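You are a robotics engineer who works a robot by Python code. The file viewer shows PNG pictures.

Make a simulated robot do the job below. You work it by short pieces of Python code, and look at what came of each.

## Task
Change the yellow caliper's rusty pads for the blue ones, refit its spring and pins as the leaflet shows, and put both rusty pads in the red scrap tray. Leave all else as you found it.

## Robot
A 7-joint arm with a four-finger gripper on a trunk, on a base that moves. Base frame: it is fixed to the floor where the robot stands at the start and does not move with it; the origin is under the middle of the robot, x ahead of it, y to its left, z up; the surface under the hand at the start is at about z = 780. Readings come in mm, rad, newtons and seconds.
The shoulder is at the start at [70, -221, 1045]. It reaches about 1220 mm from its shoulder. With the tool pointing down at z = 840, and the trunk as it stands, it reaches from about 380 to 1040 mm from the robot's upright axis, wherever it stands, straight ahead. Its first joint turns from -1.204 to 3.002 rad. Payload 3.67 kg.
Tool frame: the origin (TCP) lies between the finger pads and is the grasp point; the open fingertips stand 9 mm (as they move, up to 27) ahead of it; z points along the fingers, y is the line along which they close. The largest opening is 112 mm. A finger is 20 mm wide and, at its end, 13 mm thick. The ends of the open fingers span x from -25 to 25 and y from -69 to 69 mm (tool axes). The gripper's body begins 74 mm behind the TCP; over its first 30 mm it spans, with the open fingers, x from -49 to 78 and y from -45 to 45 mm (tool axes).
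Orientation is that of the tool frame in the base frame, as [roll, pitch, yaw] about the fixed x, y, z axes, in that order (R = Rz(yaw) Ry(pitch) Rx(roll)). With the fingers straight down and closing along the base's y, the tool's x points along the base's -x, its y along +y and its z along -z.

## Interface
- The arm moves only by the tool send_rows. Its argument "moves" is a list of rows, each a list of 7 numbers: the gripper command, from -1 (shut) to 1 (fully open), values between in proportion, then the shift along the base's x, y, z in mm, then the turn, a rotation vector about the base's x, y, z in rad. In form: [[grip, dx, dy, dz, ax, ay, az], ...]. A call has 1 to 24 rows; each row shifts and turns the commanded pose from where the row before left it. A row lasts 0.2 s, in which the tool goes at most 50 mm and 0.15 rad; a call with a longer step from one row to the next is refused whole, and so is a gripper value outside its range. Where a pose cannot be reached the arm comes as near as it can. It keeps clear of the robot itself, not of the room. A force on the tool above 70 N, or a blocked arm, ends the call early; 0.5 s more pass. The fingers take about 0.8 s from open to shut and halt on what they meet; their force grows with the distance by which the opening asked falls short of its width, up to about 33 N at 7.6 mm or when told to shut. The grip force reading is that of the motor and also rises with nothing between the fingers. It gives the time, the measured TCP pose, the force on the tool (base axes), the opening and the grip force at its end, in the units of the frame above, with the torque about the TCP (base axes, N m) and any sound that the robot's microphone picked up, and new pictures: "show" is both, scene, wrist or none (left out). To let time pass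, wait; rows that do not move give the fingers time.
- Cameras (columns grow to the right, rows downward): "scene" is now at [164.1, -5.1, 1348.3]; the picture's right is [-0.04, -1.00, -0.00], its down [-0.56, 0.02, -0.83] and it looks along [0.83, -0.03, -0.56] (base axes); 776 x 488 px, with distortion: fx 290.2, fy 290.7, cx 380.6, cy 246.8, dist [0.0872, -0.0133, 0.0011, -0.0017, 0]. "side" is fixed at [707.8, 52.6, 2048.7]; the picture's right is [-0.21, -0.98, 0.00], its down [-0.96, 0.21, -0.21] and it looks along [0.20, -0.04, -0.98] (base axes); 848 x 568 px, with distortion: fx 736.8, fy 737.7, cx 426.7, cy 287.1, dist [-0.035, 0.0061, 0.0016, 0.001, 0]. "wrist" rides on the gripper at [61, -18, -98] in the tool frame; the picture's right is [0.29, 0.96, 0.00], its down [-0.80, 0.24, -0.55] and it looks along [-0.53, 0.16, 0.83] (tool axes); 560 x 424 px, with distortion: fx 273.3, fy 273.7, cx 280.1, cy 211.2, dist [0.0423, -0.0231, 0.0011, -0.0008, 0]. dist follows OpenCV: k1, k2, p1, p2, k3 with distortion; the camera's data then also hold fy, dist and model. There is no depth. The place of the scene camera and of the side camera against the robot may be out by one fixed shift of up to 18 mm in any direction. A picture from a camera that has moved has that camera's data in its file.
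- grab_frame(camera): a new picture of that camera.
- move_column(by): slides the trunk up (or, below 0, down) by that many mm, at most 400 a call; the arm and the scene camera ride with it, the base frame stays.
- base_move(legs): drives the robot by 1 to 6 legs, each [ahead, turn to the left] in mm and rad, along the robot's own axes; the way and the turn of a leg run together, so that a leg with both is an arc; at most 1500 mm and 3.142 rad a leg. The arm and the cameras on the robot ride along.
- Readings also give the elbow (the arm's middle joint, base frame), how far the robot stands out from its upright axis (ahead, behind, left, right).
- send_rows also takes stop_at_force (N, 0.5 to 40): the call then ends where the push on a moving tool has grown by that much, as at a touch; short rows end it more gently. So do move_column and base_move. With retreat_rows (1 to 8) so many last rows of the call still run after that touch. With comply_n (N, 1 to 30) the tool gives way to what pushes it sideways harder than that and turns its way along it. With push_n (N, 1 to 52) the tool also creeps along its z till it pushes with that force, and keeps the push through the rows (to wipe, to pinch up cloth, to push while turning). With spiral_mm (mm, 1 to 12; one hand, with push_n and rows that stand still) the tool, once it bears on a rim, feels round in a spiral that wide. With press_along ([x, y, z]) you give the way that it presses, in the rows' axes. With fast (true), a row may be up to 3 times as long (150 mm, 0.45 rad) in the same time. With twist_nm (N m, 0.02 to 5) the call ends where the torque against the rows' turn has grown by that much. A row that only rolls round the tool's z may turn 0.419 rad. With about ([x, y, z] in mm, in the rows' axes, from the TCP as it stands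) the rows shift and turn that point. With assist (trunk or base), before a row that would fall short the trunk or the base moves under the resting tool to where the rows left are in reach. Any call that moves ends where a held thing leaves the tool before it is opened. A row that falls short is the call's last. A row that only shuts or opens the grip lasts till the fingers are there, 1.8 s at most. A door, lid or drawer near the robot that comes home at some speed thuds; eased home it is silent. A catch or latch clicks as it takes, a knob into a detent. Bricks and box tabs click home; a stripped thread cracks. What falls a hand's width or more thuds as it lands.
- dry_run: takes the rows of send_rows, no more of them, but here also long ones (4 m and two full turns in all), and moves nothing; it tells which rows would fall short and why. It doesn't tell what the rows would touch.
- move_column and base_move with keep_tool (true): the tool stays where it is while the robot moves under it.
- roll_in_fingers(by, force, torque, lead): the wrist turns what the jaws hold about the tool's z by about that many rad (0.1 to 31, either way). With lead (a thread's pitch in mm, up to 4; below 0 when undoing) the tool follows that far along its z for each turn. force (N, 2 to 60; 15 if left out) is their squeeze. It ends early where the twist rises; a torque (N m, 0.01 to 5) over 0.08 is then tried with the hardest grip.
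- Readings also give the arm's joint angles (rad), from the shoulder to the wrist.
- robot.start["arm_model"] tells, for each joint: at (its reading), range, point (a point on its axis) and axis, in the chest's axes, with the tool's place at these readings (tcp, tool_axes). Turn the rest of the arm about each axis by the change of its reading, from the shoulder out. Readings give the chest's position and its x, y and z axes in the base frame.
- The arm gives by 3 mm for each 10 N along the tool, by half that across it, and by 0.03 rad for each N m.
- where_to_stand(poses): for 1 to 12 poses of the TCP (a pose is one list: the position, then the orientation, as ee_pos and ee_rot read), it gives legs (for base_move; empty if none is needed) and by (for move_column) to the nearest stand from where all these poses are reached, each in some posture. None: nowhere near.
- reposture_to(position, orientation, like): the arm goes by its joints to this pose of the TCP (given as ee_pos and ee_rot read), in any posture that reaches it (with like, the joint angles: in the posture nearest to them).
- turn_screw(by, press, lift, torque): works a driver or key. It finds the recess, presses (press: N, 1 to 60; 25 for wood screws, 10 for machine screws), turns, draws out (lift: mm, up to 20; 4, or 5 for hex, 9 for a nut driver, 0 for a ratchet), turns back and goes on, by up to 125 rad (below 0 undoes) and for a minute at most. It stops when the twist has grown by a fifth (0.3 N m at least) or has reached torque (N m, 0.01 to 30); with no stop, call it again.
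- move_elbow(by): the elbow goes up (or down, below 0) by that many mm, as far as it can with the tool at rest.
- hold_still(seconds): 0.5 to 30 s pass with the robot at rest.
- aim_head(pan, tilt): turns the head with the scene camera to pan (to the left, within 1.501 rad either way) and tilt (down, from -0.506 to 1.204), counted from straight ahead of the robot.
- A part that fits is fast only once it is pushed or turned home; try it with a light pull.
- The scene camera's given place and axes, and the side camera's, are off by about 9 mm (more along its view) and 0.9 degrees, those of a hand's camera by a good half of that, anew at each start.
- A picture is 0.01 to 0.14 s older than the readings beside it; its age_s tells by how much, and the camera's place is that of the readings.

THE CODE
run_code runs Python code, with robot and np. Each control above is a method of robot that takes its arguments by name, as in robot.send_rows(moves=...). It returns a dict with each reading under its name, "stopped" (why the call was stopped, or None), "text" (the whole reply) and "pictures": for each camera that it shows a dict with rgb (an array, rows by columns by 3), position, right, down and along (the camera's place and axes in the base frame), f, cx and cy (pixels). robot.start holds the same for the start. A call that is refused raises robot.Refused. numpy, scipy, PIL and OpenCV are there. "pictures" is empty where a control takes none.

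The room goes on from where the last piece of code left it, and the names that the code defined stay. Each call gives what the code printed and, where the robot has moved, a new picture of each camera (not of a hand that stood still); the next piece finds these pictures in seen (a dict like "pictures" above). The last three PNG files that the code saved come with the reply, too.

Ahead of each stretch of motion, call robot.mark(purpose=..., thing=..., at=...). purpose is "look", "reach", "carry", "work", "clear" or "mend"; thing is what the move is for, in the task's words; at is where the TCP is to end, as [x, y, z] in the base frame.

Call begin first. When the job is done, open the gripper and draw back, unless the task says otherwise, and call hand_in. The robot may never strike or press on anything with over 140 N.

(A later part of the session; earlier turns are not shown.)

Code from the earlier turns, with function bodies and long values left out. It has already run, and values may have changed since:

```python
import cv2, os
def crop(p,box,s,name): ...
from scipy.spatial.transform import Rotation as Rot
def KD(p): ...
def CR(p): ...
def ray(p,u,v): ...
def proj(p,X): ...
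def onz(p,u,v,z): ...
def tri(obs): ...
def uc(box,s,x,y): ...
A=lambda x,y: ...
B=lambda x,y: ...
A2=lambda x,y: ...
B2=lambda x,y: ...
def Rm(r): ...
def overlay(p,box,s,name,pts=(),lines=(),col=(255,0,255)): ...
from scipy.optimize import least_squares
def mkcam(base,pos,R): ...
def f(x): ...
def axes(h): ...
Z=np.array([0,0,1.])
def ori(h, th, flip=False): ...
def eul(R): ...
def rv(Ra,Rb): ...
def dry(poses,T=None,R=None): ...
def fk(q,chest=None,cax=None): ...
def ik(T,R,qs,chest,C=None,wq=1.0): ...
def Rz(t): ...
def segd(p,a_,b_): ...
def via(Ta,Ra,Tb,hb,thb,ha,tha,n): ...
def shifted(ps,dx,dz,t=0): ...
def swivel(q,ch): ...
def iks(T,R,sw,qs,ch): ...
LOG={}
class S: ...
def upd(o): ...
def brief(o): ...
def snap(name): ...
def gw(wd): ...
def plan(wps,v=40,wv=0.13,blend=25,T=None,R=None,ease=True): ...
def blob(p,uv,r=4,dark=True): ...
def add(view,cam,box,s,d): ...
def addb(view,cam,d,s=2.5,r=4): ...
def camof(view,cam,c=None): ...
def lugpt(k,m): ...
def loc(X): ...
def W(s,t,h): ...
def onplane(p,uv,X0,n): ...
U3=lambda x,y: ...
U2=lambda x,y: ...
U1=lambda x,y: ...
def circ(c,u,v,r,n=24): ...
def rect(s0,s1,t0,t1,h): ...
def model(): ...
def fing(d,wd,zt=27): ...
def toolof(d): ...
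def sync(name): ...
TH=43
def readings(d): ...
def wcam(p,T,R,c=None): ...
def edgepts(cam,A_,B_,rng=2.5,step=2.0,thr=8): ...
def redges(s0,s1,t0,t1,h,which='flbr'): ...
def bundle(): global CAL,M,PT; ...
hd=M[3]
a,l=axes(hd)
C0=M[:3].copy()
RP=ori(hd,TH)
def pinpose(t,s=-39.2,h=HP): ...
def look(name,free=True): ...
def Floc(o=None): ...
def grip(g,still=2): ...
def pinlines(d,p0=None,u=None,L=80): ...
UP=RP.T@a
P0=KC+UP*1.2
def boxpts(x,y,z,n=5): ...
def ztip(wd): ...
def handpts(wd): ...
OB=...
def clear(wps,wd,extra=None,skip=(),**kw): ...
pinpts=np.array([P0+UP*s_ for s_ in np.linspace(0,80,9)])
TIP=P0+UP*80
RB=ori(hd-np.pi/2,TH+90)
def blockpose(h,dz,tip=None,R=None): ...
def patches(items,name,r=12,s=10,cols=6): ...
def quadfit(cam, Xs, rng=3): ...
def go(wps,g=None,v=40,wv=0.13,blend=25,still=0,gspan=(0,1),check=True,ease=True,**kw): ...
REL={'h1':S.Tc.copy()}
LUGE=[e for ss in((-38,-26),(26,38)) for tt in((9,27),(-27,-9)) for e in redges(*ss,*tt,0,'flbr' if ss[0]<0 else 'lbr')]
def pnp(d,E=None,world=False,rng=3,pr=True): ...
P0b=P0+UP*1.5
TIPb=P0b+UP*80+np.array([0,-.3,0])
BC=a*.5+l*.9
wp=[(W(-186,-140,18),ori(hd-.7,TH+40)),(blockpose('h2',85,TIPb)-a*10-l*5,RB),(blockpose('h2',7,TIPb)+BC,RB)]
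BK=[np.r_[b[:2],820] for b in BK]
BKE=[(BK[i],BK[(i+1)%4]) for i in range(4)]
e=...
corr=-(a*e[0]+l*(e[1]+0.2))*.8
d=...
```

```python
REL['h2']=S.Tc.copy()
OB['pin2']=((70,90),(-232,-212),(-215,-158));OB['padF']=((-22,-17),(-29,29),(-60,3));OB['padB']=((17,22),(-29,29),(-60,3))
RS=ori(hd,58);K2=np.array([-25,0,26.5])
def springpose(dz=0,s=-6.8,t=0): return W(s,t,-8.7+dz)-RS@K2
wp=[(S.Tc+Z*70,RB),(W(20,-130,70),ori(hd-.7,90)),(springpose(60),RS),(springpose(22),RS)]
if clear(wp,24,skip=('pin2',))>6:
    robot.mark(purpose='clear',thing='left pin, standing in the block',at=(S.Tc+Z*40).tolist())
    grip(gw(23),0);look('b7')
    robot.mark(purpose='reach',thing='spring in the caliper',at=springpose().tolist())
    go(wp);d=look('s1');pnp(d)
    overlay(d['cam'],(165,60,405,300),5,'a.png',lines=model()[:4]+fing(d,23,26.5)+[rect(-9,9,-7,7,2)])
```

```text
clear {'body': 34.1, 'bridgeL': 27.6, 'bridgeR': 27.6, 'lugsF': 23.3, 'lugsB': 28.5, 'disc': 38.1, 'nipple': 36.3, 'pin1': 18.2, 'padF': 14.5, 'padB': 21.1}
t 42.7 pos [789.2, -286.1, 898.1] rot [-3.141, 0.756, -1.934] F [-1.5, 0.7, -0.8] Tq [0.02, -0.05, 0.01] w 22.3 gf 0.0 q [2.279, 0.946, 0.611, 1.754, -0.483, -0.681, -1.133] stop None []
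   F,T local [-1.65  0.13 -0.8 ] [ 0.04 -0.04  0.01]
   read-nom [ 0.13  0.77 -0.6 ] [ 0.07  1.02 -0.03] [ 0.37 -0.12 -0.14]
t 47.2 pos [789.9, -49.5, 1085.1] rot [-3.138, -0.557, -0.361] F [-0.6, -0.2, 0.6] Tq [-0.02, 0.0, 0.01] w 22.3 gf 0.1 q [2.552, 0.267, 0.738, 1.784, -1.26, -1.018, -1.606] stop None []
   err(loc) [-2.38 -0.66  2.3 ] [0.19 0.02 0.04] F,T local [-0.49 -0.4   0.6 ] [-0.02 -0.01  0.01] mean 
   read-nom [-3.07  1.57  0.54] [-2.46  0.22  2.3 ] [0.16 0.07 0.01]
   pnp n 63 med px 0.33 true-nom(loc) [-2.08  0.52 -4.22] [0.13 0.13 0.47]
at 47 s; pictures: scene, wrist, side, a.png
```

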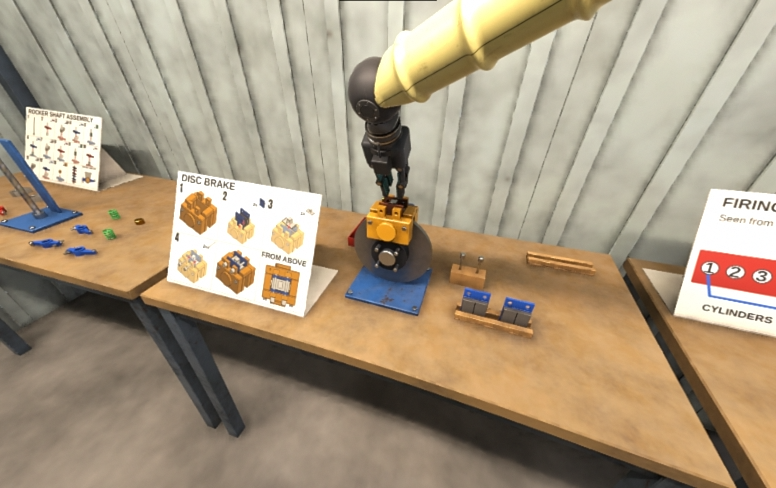

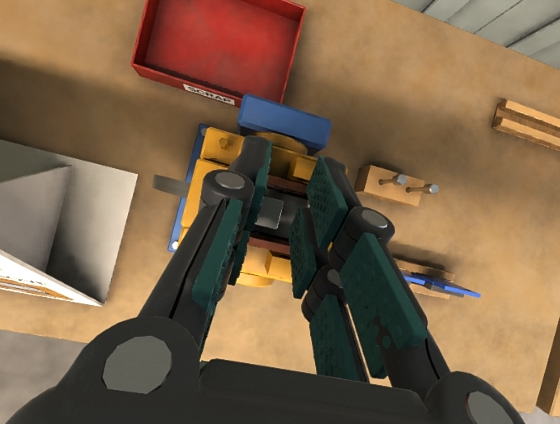

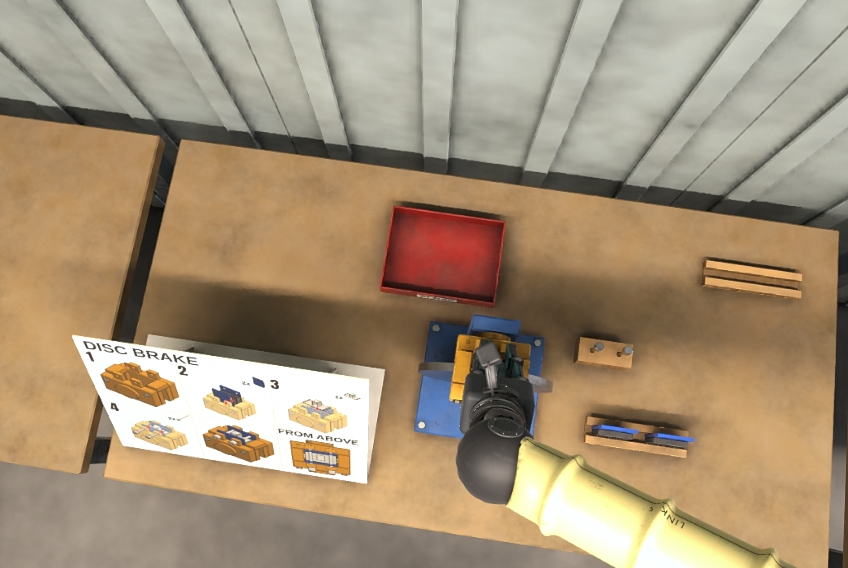

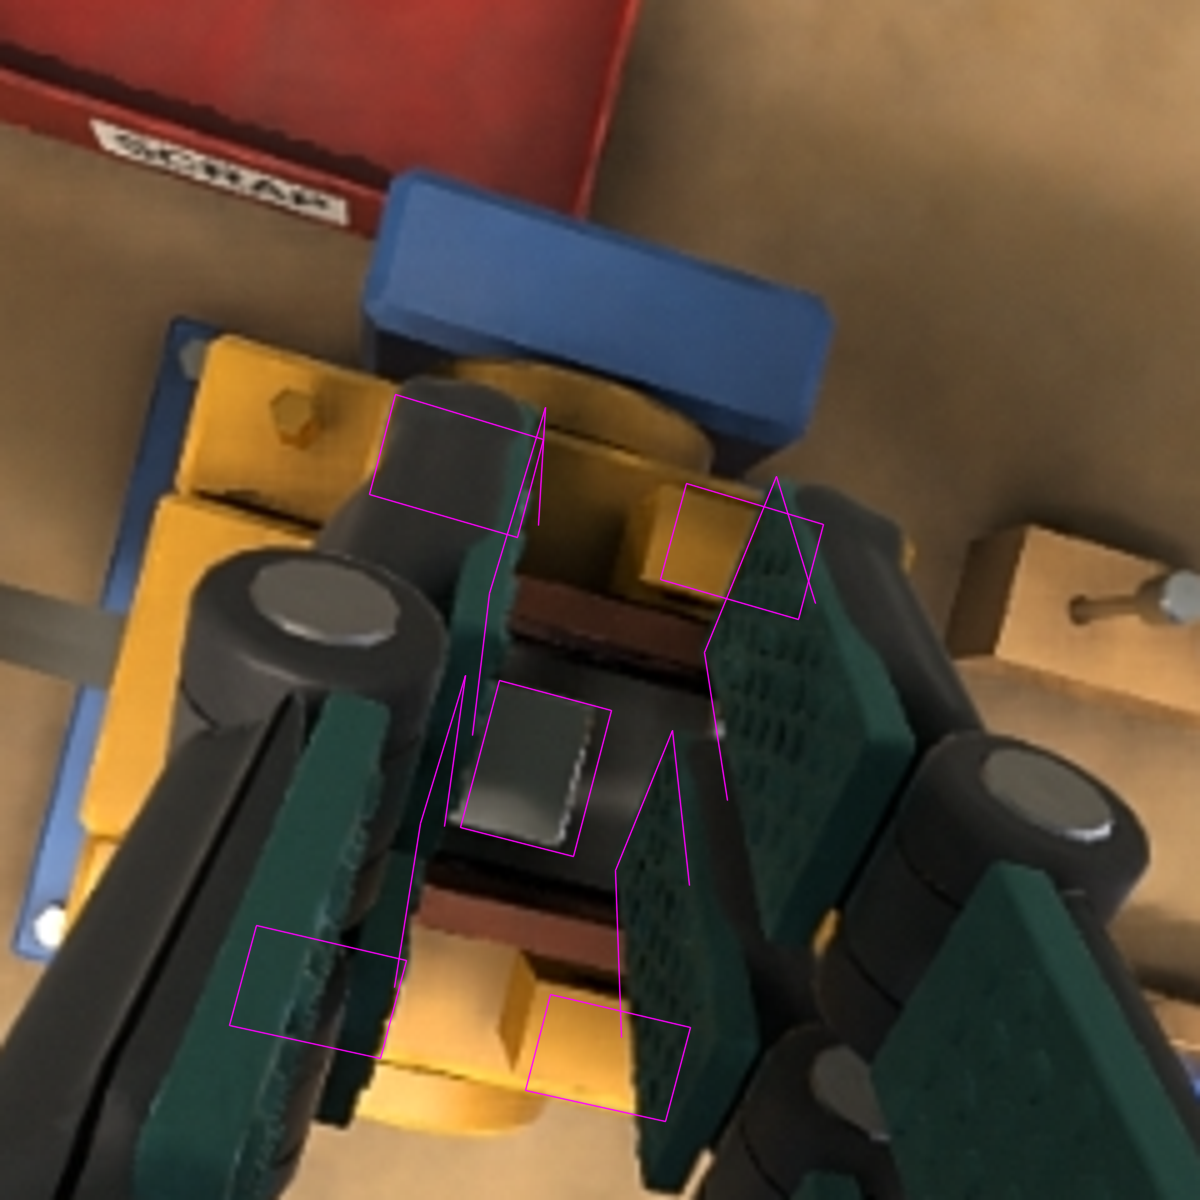

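```python
def handmask(d,extra=()):
    wd=d['o']['width'];zt=ztip(wd);cam=wcam(d['wrist'],np.zeros(3),np.eye(3));m=np.zeros((424,560),np.uint8)
    Bs=list(extra)
    for sg in(-1,1):
        for xs in((5,25),(-25,-5)):
            Bs+=[boxpts(xs,(sg*wd/2,sg*(wd/2+13)),(zt-37,zt),2),boxpts((xs[0],xs[1]+1),(sg*(wd/2+3),sg*(wd/2+20)),(zt-46,zt-28),2),np.vstack([boxpts(xs,(sg*(wd/2+2),sg*(wd/2+20)),(zt-44,zt-40),2),boxpts(xs,(sg*(14+wd*.17),sg*(32+wd*.17)),(-55,-54),2)])]
    for b in Bs: cv2.fillConvexPoly(m,cv2.convexHull(np.clip(proj(cam,b),-2000,2000).astype(np.int32)),1)
    m[350:]=1
    return cv2.dilate(m,np.ones((5,5),np.uint8))
def reset(d,k=.5):
    (T1,R1),(T2,R2)=readings(d);d['T']=d['Tn']+k*(T1+T2-2*d['Tn']);d['R']=Rot.from_rotvec(.5*(rv(d['Rn'],R1)+rv(d['Rn'],R2))).as_matrix()@d['Rn']
def pnp(d,E=None,world=False,rng=3,pr=True,extra=()):
    E=[(W(*e[0]),W(*e[1])) for e in (LUGE if E is None else E)] if not world else E
    reset(d,.4);T,R=d['T'].copy(),d['R'].copy();x=np.zeros(6);mk=handmask(d,extra)
    def cm(x): return wcam(d['wrist'],T+x[:3],cv2.Rodrigues(x[3:].copy())[0]@R)
    for r_ in(rng,1.8):
        ms=[(A_+(B_-A_)*t,uv,nv) for A_,B_ in E for t,uv,nv in edgepts(cm(x),A_,B_,rng=r_) if not mk[int(np.clip(uv[1],0,423)),int(np.clip(uv[0],0,559))]]
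        X,UV,NV=map(np.array,zip(*ms))
        def f(x):
            r=((proj(cm(x),X)-UV)*NV).sum(1)/.5
            return np.r_[np.sign(r)*np.sqrt(np.log1p(r*r)),x[:3]/.7,x[3:]/.001]
        so=least_squares(f,x,x_scale=[1,1,1,.003,.003,.003]);x=so.x
    d['T'],d['R']=T+x[:3],cv2.Rodrigues(x[3:].copy())[0]@R;d['cam']=cm(x)
    if pr: print('   pnp n',len(X),'med px',round(np.median(abs(so.fun[:-6]))*.5,2),'true-nom(loc)',np.array([a,l,Z])@(d['T']-d['Tn']),np.array([a,l,Z])@np.degrees(rv(d['Rn'],d['R'])))
    return d['T']-d['Tn']
PADF=redges(-22,-17,-29,29,3);PADB=redges(17,22,-29,29,3)
d=LOG['s1'];e=pnp(d,LUGE+PADF+PADB)
overlay(d['cam'],(215,130,335,290),7,'a.png',lines=model()[:4]+fing(d,23,26.5)+[rect(-9,9,-7,7,2),rect(-22,-17,-29,29,3),rect(17,22,-29,29,3)])
```

```text
pnp n 90 med px 0.17 true-nom(loc) [-2.15 -0.72  0.71] [0.12 0.13 0.  ]
at 47 s; pictures: a.png
```

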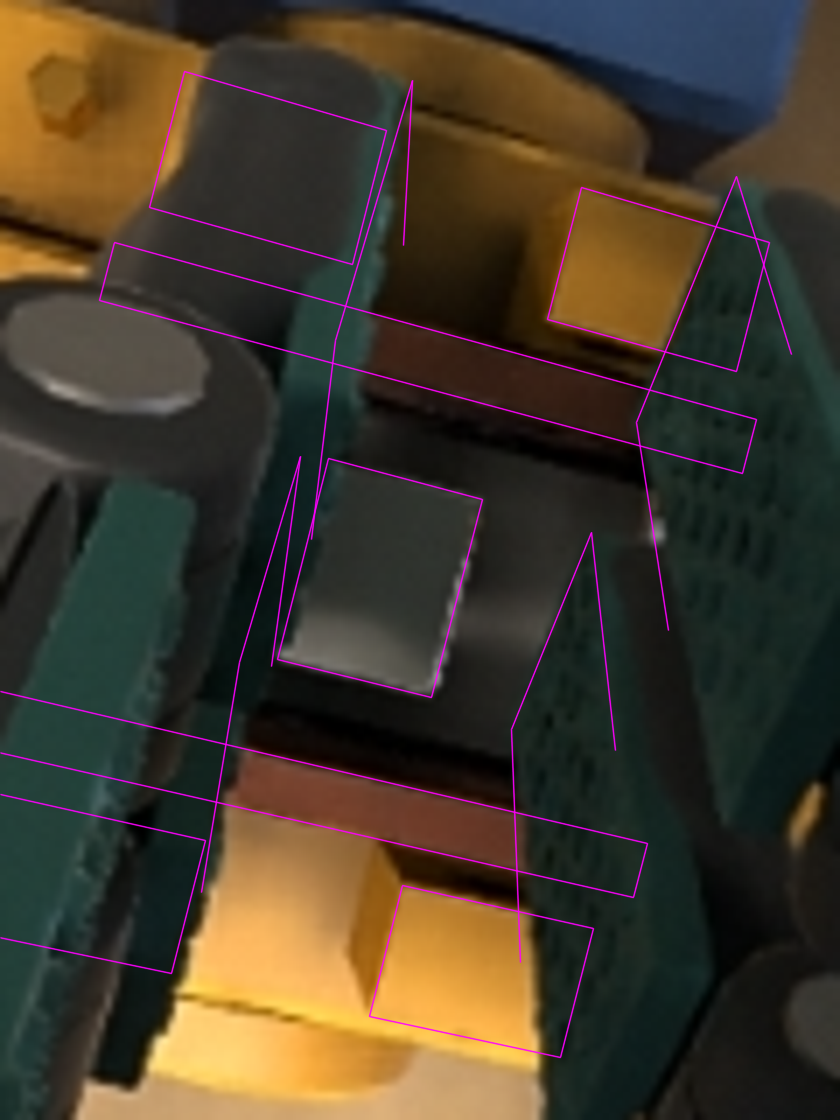

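```python
o=go([(springpose(0,-5.6,.4),RS)],v=5,stop_at_force=4)
d=look('s2');pnp(d,LUGE+PADF+PADB);print(loc(d['T']+d['R']@K2))
overlay(d['cam'],(215,130,335,290),7,'a.png',lines=model()[:4]+fing(d,23,26.5)+[rect(-9,9,-7,7,2),rect(-22,-17,-29,29,3),rect(17,22,-29,29,3)])
```

```text
t 48.6 pos [793.4, -49.6, 1061.3] rot [-3.138, -0.555, -0.363] F [1.0, -0.3, 0.0] Tq [-0.01, 0.04, -0.02] w 22.3 gf 0.1 q [2.534, 0.255, 0.719, 1.796, -1.281, -0.986, -1.578] stop None []
   err(loc) [-0.27  0.08  0.5 ] [ 0.23  0.13 -0.08] F,T local [1.04 0.07 0.  ] [-0.02  0.03 -0.02] mean 
   read-nom [-1.41  1.41  0.72] [-0.23  0.17  0.5 ] [ 0.21  0.09 -0.08]
   pnp n 96 med px 0.17 true-nom(loc) [-1.09  0.13  0.47] [ 0.16  0.17 -0.06]
[-6.8   0.63 -8.21]
at 49 s; pictures: scene, wrist, side, a.png
```

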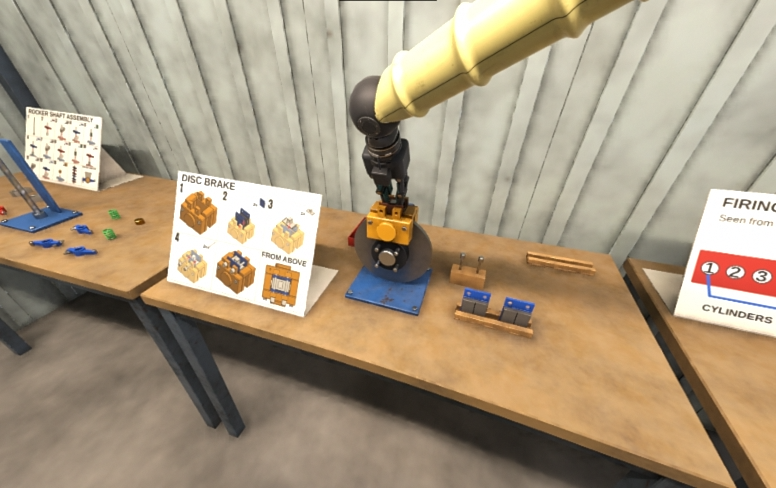

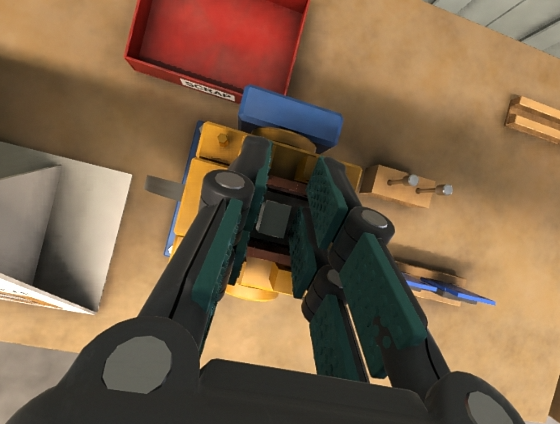

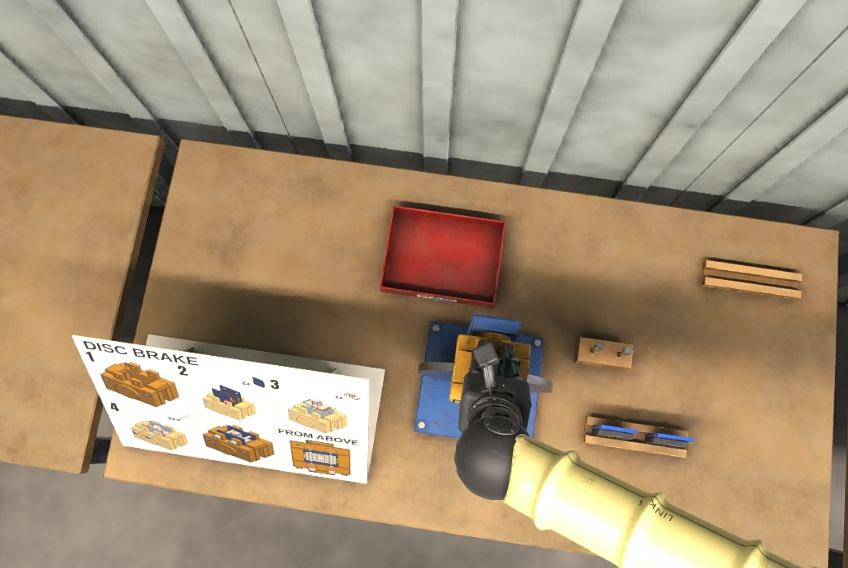

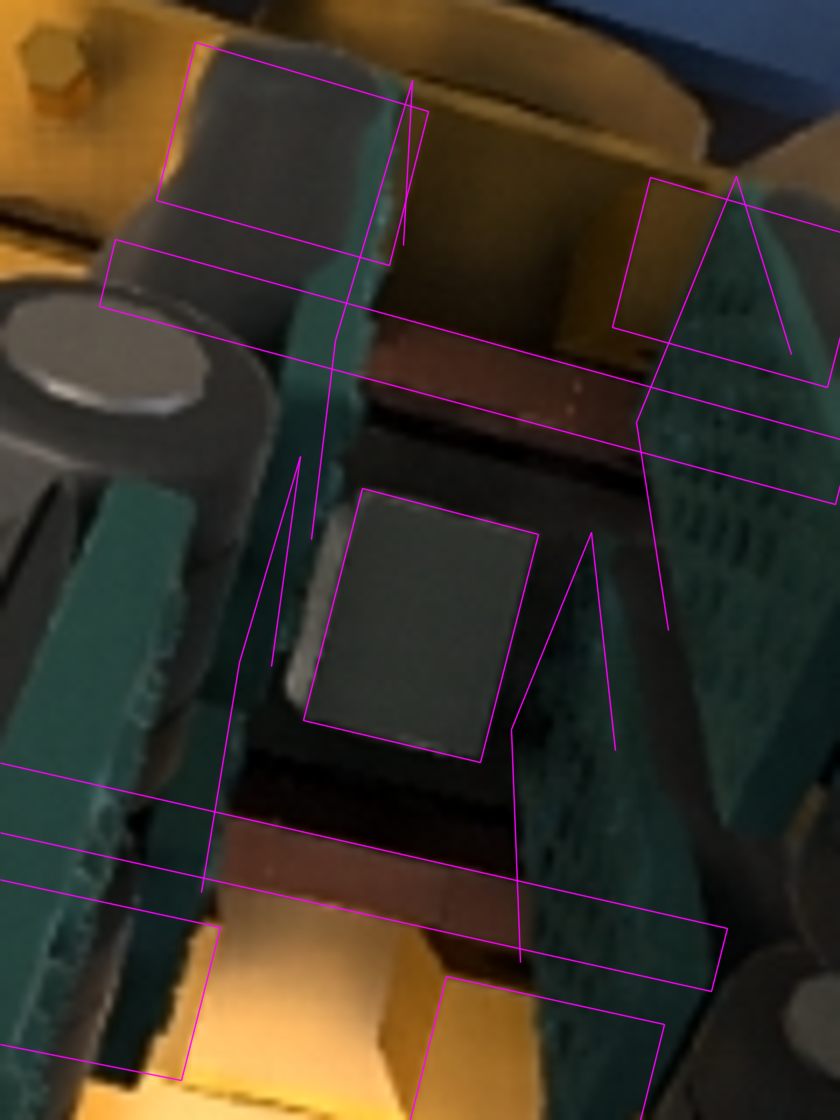

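```python
grip(-1,0);d=look('s3',False);pnp(d,LUGE+PADF+PADB);print(loc(d['T']+d['R']@K2))
SPOT=W(-135,-125,0);SPOT[2]=780
if 10<S.o['width']<16:
    robot.mark(purpose='carry',thing='spring, out of the caliper onto the bench',at=(SPOT+Z*44).tolist())
    go([(S.Tc+Z*32,RS)],v=8)
    d=look('s4')
    crop(d['scene'],(360,165,430,235),12,'a.png');crop(d['wrist'],(185,100,385,320),5,'b.png')
```

```text
t 49.2 pos [793.5, -49.6, 1061.4] rot [-3.138, -0.555, -0.363] F [0.5, 0.3, 0.1] Tq [-0.02, -0.02, 0.03] w 14.2 gf 32.5 q [2.534, 0.255, 0.717, 1.796, -1.281, -0.986, -1.578] stop None []
   F,T local [0.36 0.46 0.1 ] [-0.01 -0.03  0.03]
   read-nom [-1.2   1.41  0.72] [-0.13  0.17  0.6 ] [ 0.2   0.09 -0.08]
   pnp n 46 med px 0.17 true-nom(loc) [-1.03  0.21  0.71] [ 0.16  0.16 -0.06]
[-6.73  0.71 -7.97]
t 50.6 pos [792.7, -48.9, 1093.7] rot [-3.138, -0.555, -0.363] F [0.2, -0.2, -0.2] Tq [0.02, 0.01, 0.06] w 14.2 gf 32.8 q [2.553, 0.267, 0.744, 1.77, -1.246, -1.028, -1.623] stop None []
   err(loc) [-1.17  0.49  0.9 ] [ 0.23  0.13 -0.08] F,T local [ 0.26 -0.12 -0.2 ] [0.02 0.02 0.06] mean 
   read-nom [-1.05  2.7  -0.85] [-0.93  0.87  0.9 ] [ 0.18  0.16 -0.04]
at 51 s; pictures: scene, wrist, side, a.png, b.png
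```

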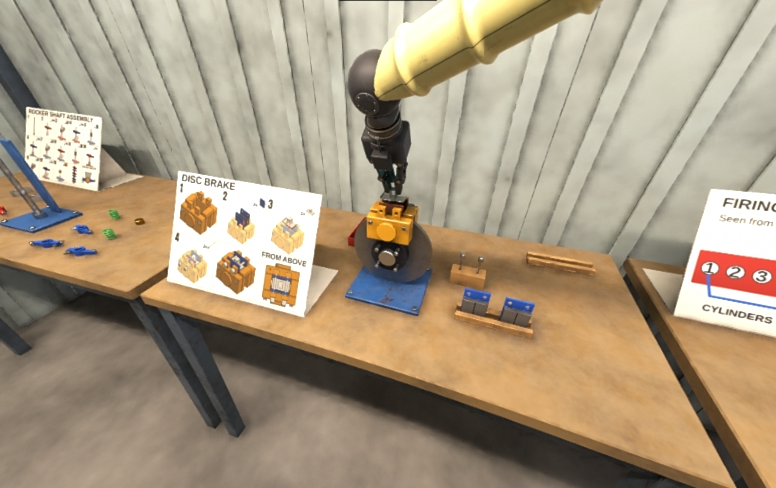

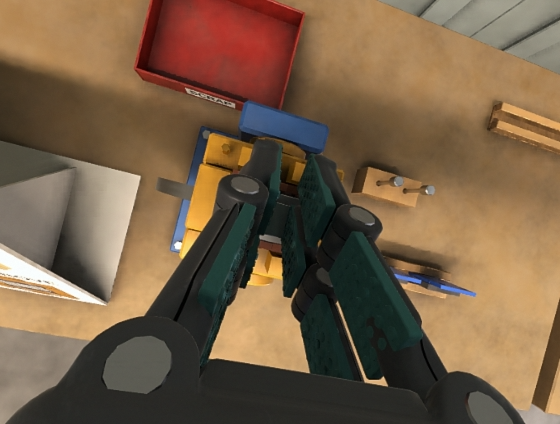

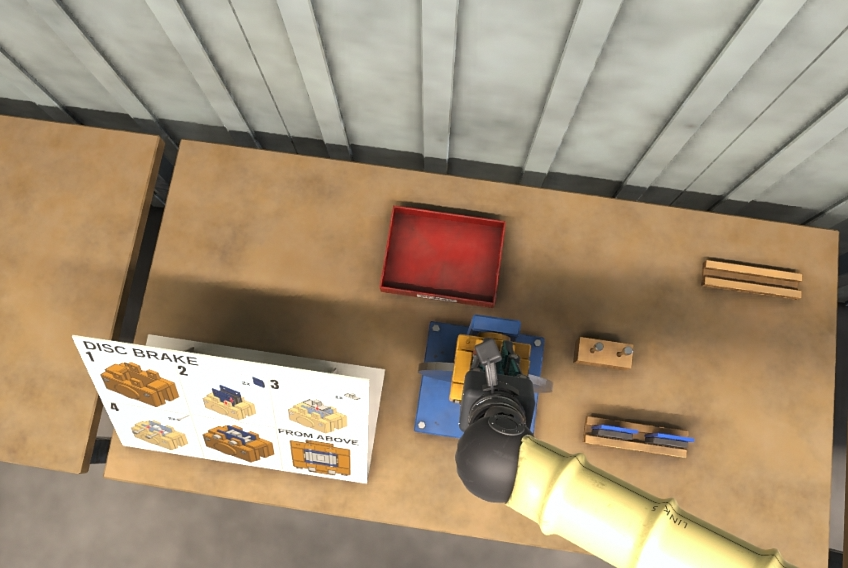

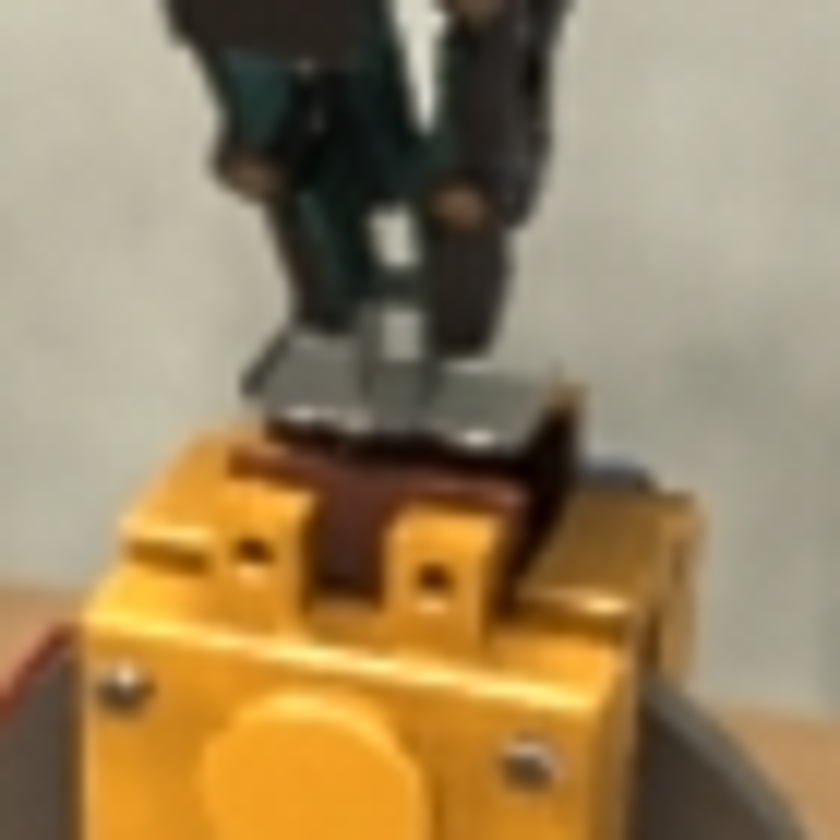

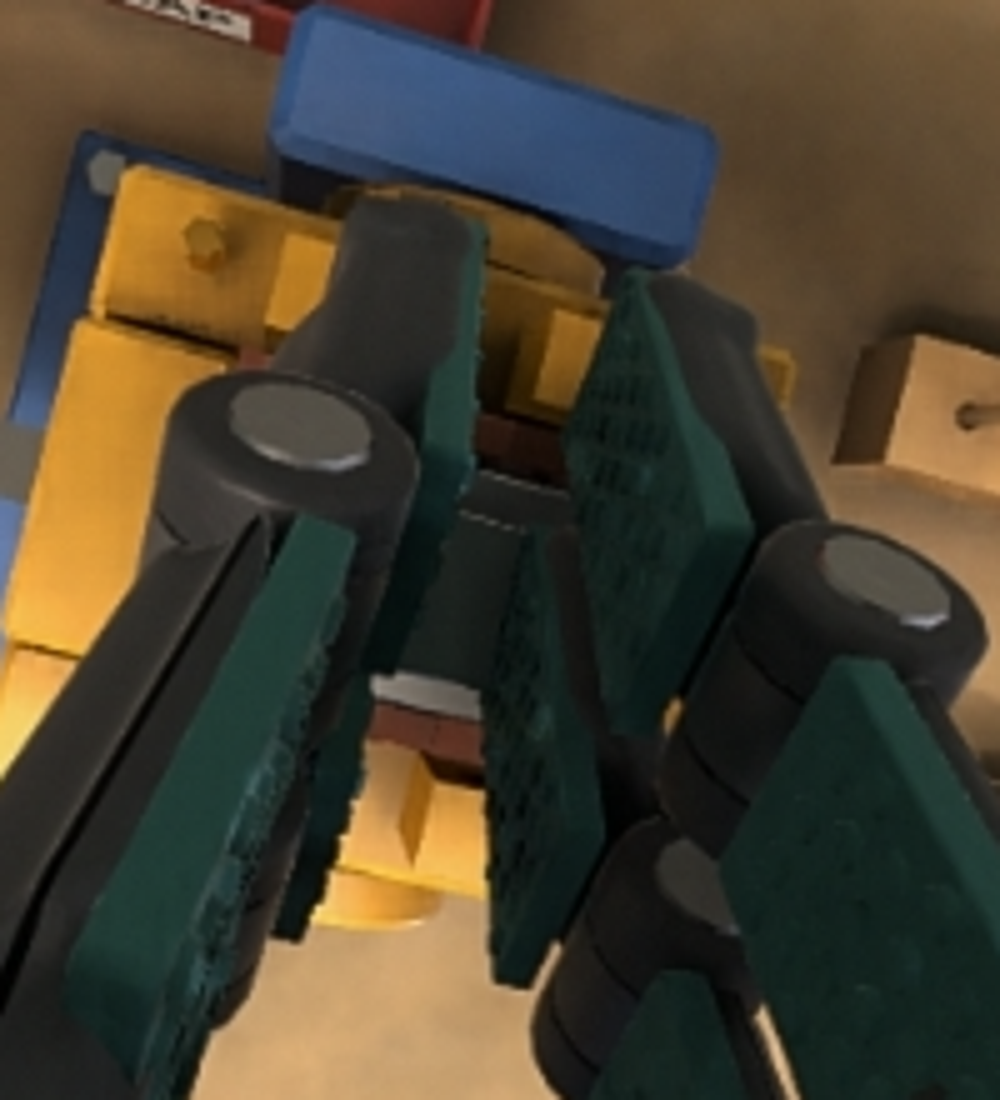

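```python
SPR=(boxpts((-16,16),(-29,29),(-19,2))@np.array([a,l,Z])+C0-LOG['s3']['T'])@RS
def spot(dz): return SPOT+Z*dz-a*6.7-RS@K2
wp=[(S.Tc+Z*10-a*110-l*70,RS),(spot(120),RS),(spot(20),RS)]
if clear(wp,14,SPR)>5:
    go(wp)
    o=go([(spot(2),RS)],v=2.5,stop_at_force=2.5)
    d=look('s5',False);print((d['T']+d['R']@K2)[2])
    crop(d['scene'],(380,260,480,370),8,'a.png')
```

```text
clear {'body': 33.7, 'bridgeL': 27.0, 'bridgeR': 26.7, 'lugsF': 13.4, 'lugsB': 18.3, 'disc': 37.7, 'nipple': 26.2, 'table': 8.2, 'padF': 9.7, 'padB': 10.5}
t 53.5 pos [621.1, -118.0, 836.3] rot [-3.137, -0.558, -0.361] F [-0.3, 0.2, -0.7] Tq [-0.02, 0.0, -0.01] w 14.2 gf 33.0 q [2.449, 0.272, 0.538, 2.325, -1.909, -0.841, -0.831] stop None []
   err(loc) [-1.36  0.8   0.58] [ 0.22 -0.05  0.07] F,T local [-0.35  0.08 -0.7 ] [-0.02 -0.01 -0.01] mean 
t 55.1 pos [622.7, -118.6, 828.9] rot [-3.14, -0.555, -0.364] F [0.4, 0.2, 0.5] Tq [-0.03, -0.03, 0.04] w 14.2 gf 32.7 q [2.435, 0.265, 0.534, 2.323, -1.927, -0.843, -0.813] stop stopped in row 6: the force on the tool changed by as much as was asked; the commanded pose now lies on the row's line, as far along as the tool got []
   err(loc) [ 0.35  0.8  11.18] [ 0.14  0.16 -0.2 ] F,T local [0.3  0.33 0.5 ] [-0.02 -0.04  0.04] mean 
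   read-nom [-1.07  2.52 -0.58] [0.61 0.63 0.58] [ 0.15  0.18 -0.13]
792.6290424977917
at 55 s; pictures: scene, wrist, side, a.png
```

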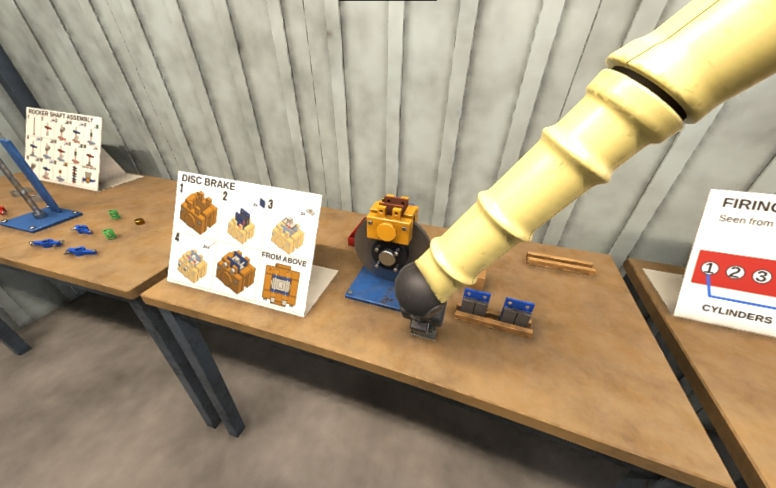

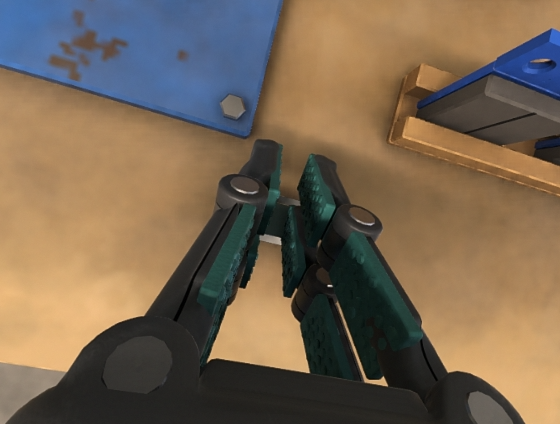

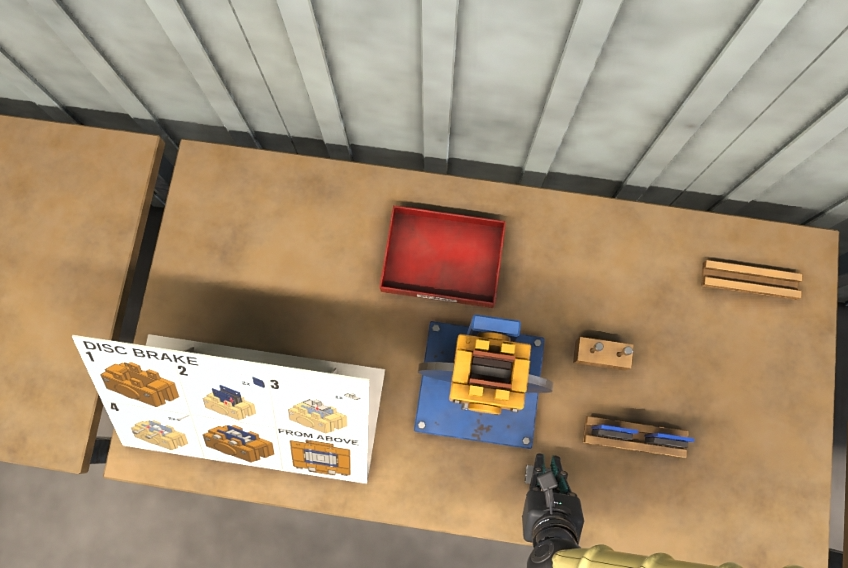

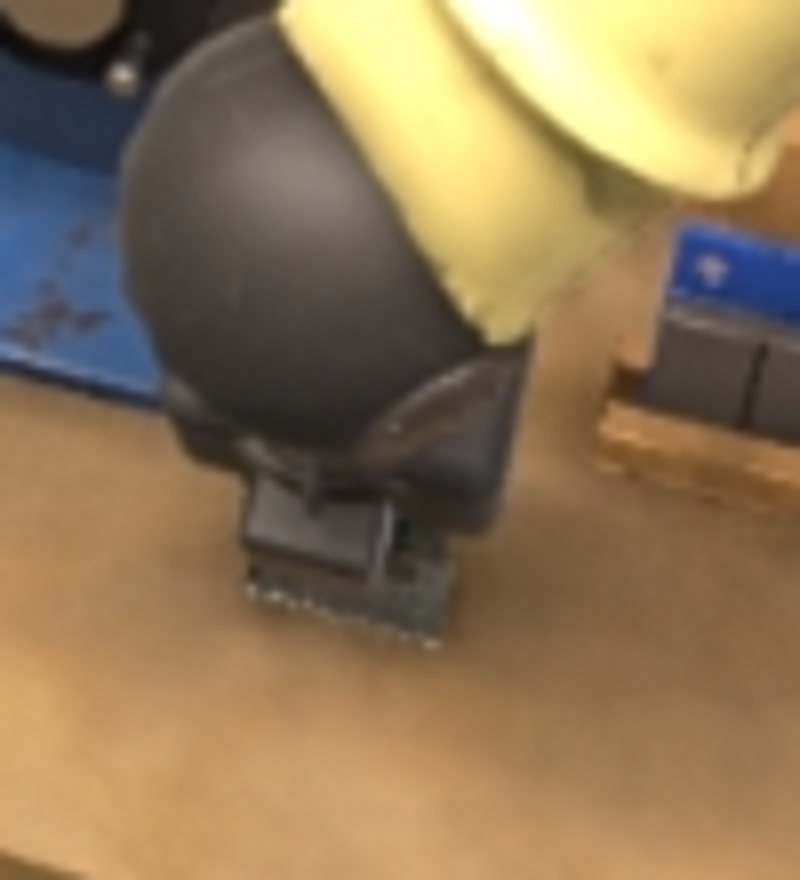

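```python
def ztip(wd): return float(26.6-(62-np.sqrt(62**2-(wd/2-12.3)**2)))
print([round(ztip(x),1) for x in(0,14,22,58,70,112)])
REL['spring']=S.Tc.copy();RD=ori(hd,90)
def padpose(s,dz=0,t=0): return W(s-15,t,12.7+dz)
wp=[(S.Tc+Z*70,RS),(W(-120,-60,75),ori(hd,78)),(padpose(-19.5,55),RD),(padpose(-19.5,24),RD)]
if clear(wp,70,skip=('table',))>6:
    robot.mark(purpose='clear',thing='spring on the bench',at=(S.Tc+Z*50).tolist())
    grip(gw(24),0);look('s6')
    robot.mark(purpose='reach',thing='front rusty pad',at=padpose(-19.5).tolist())
    go(wp,g=gw(70),gspan=(.2,.7));d=look('p1');pnp(d,LUGE+PADF+PADB)
    overlay(d['cam'],(165,60,405,300),5,'a.png',lines=model()[:4]+fing(d,S.o['width'],ztip(70))+[rect(-22,-17,-29,29,3),rect(17,22,-29,29,3)])
```

```text
[25.4, 26.4, 26.6, 24.3, 22.3, 8.6]
clear {'body': 35.4, 'bridgeL': 28.4, 'bridgeR': 28.4, 'lugsF': 16.5, 'lugsB': 39.1, 'disc': 39.4, 'padF': 12.9, 'padB': 29.5}
t 55.6 pos [621.1, -116.2, 829.6] rot [-3.14, -0.555, -0.364] F [-0.8, -0.3, -0.3] Tq [-0.01, -0.01, 0.01] w 24.4 gf 0.1 q [2.436, 0.265, 0.534, 2.325, -1.927, -0.843, -0.812] stop None []
   F,T local [-0.64 -0.56 -0.3 ] [-0.01 -0.01  0.01]
   read-nom [-1.41  2.77  1.32] [-0.99  3.03  1.28] [ 0.13  0.14 -0.15]
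t 58.4 pos [758.2, -35.3, 1070.3] rot [3.141, 0.0, -0.358] F [-1.0, -0.2, 0.1] Tq [0.0, 0.01, 0.01] w 70.2 gf 0.1 q [2.393, 0.34, 0.864, 1.587, -0.78, -1.304, -1.936] stop None []
   err(loc) [-2.19  1.47 -0.18] [-0.03  0.01  0.1 ] F,T local [-0.87 -0.54  0.1 ] [-0.    0.01  0.01] mean 
   read-nom [-2.55  3.24  0.76] [-1.53  2.15 -0.18] [-0.06  0.03  0.09]
   pnp n 452 med px 0.16 true-nom(loc) [-2.86  1.8  -0.05] [-0.08 -0.03  0.11]
at 58 s; pictures: scene, wrist, side, a.png
```

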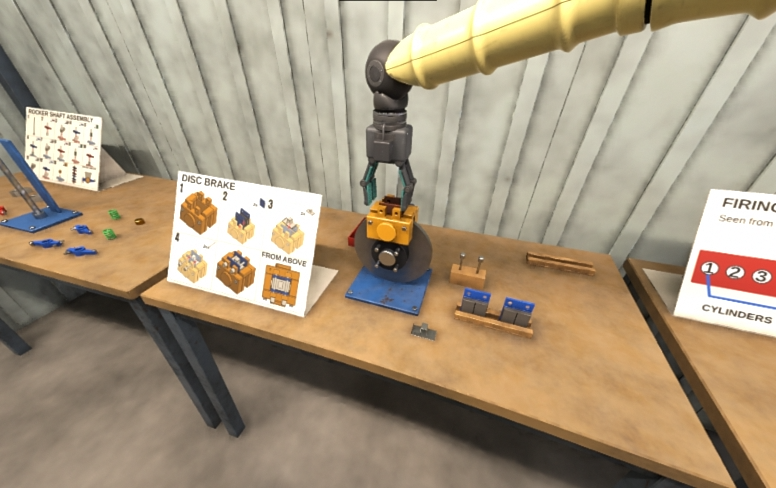

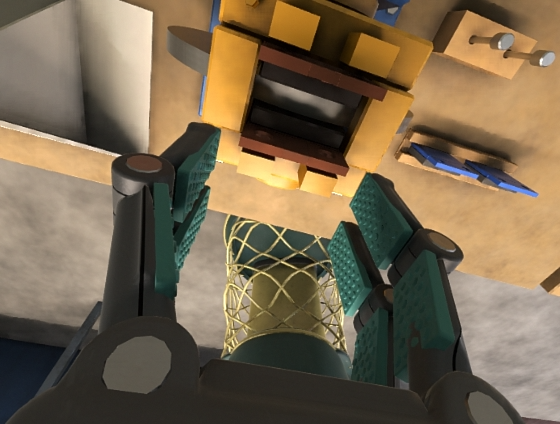

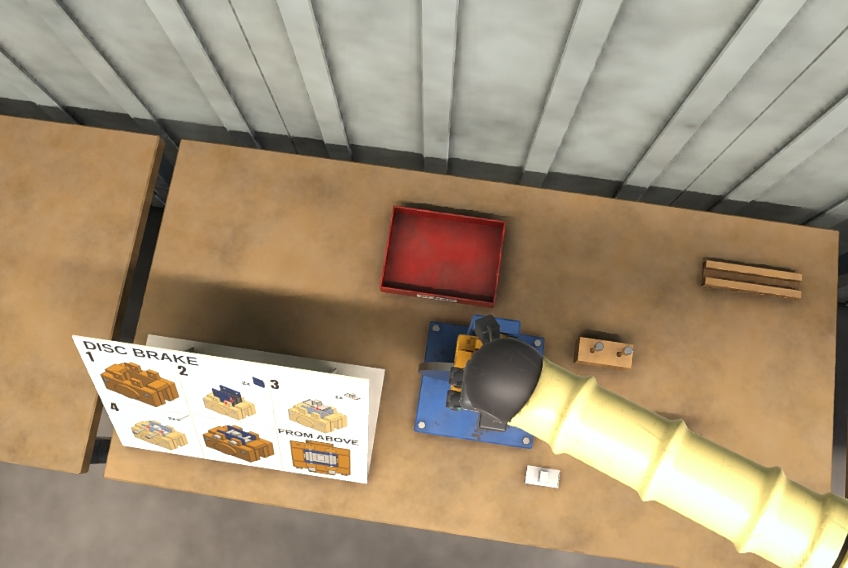

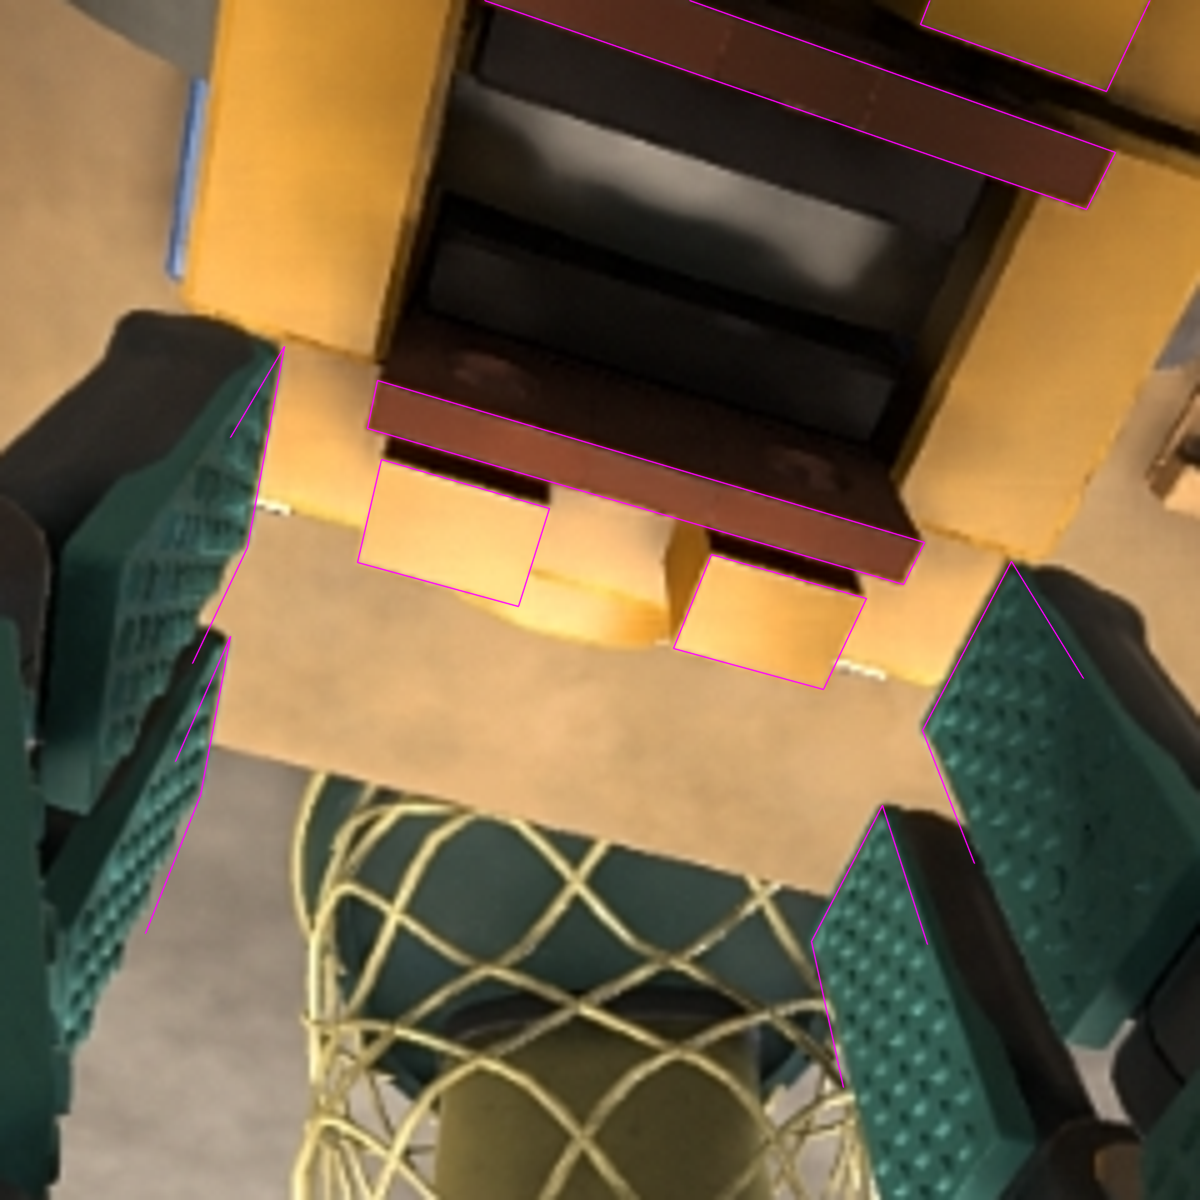

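```python
def rebase(e):
    v=a*e[0]+l*e[1]+Z*e[2];S.Tc=S.Tc+v
    for k in REL: REL[k]=REL[k]+v
rebase((-1.7,1.2,.2))
o=go([(padpose(-19,10,-.4),RD),(padpose(-19,0,-.4),RD)],v=6,blend=4,stop_at_force=5)
d=look('p2');pnp(d,LUGE+PADF+PADB);print(loc(d['T']))
if not o['stopped']:
    grip(-1,2);d=look('p3',False);pnp(d,LUGE+PADF+PADB);print(loc(d['T']),S.o['mean force'])
overlay(d['cam'],(165,60,405,300),5,'a.png',lines=model()[:4]+fing(d,S.o['width'],ztip(S.o['width']))+[rect(-22,-17,-29,29,3),rect(17,22,-29,29,3)])
```

```text
t 60.1 pos [760.0, -37.8, 1047.9] rot [-3.141, -0.001, -0.359] F [0.0, -0.2, -0.2] Tq [0.01, -0.02, 0.0] w 70.2 gf 0.0 q [2.367, 0.351, 0.862, 1.606, -0.81, -1.274, -1.922] stop None []
   err(loc) [-0.13  0.17  1.42] [ 0.01 -0.07  0.04] F,T local [ 0.07 -0.19 -0.2 ] [ 0.02 -0.02  0.  ] mean 
   read-nom [-1.5   1.    0.62] [-0.06  0.2   1.42] [-0.02 -0.12  0.08]
   pnp n 538 med px 0.17 true-nom(loc) [ 0.18 -0.37  0.29] [-0.   -0.2   0.08]
[-33.82  -0.77  12.99]
t 61.3 pos [760.3, -37.9, 1048.1] rot [-3.139, 0.001, -0.359] F [-0.4, 1.0, 0.6] Tq [0.0, 0.02, -0.01] w 58.0 gf 32.8 q [2.367, 0.353, 0.864, 1.606, -0.808, -1.274, -1.923] stop None []
   F,T local [-0.73  0.8   0.6 ] [-0.01  0.02 -0.01]
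   read-nom [ 0.4  -0.01  0.62] [0.24 0.1  1.62] [0.11 0.   0.03]
   pnp n 497 med px 0.18 true-nom(loc) [ 0.6  -0.32  0.31] [ 0.08 -0.04  0.05]
[-33.4   -0.72  13.01] [-0.05, 0.19, 0.04]
at 61 s; pictures: scene, wrist, side, a.png
```

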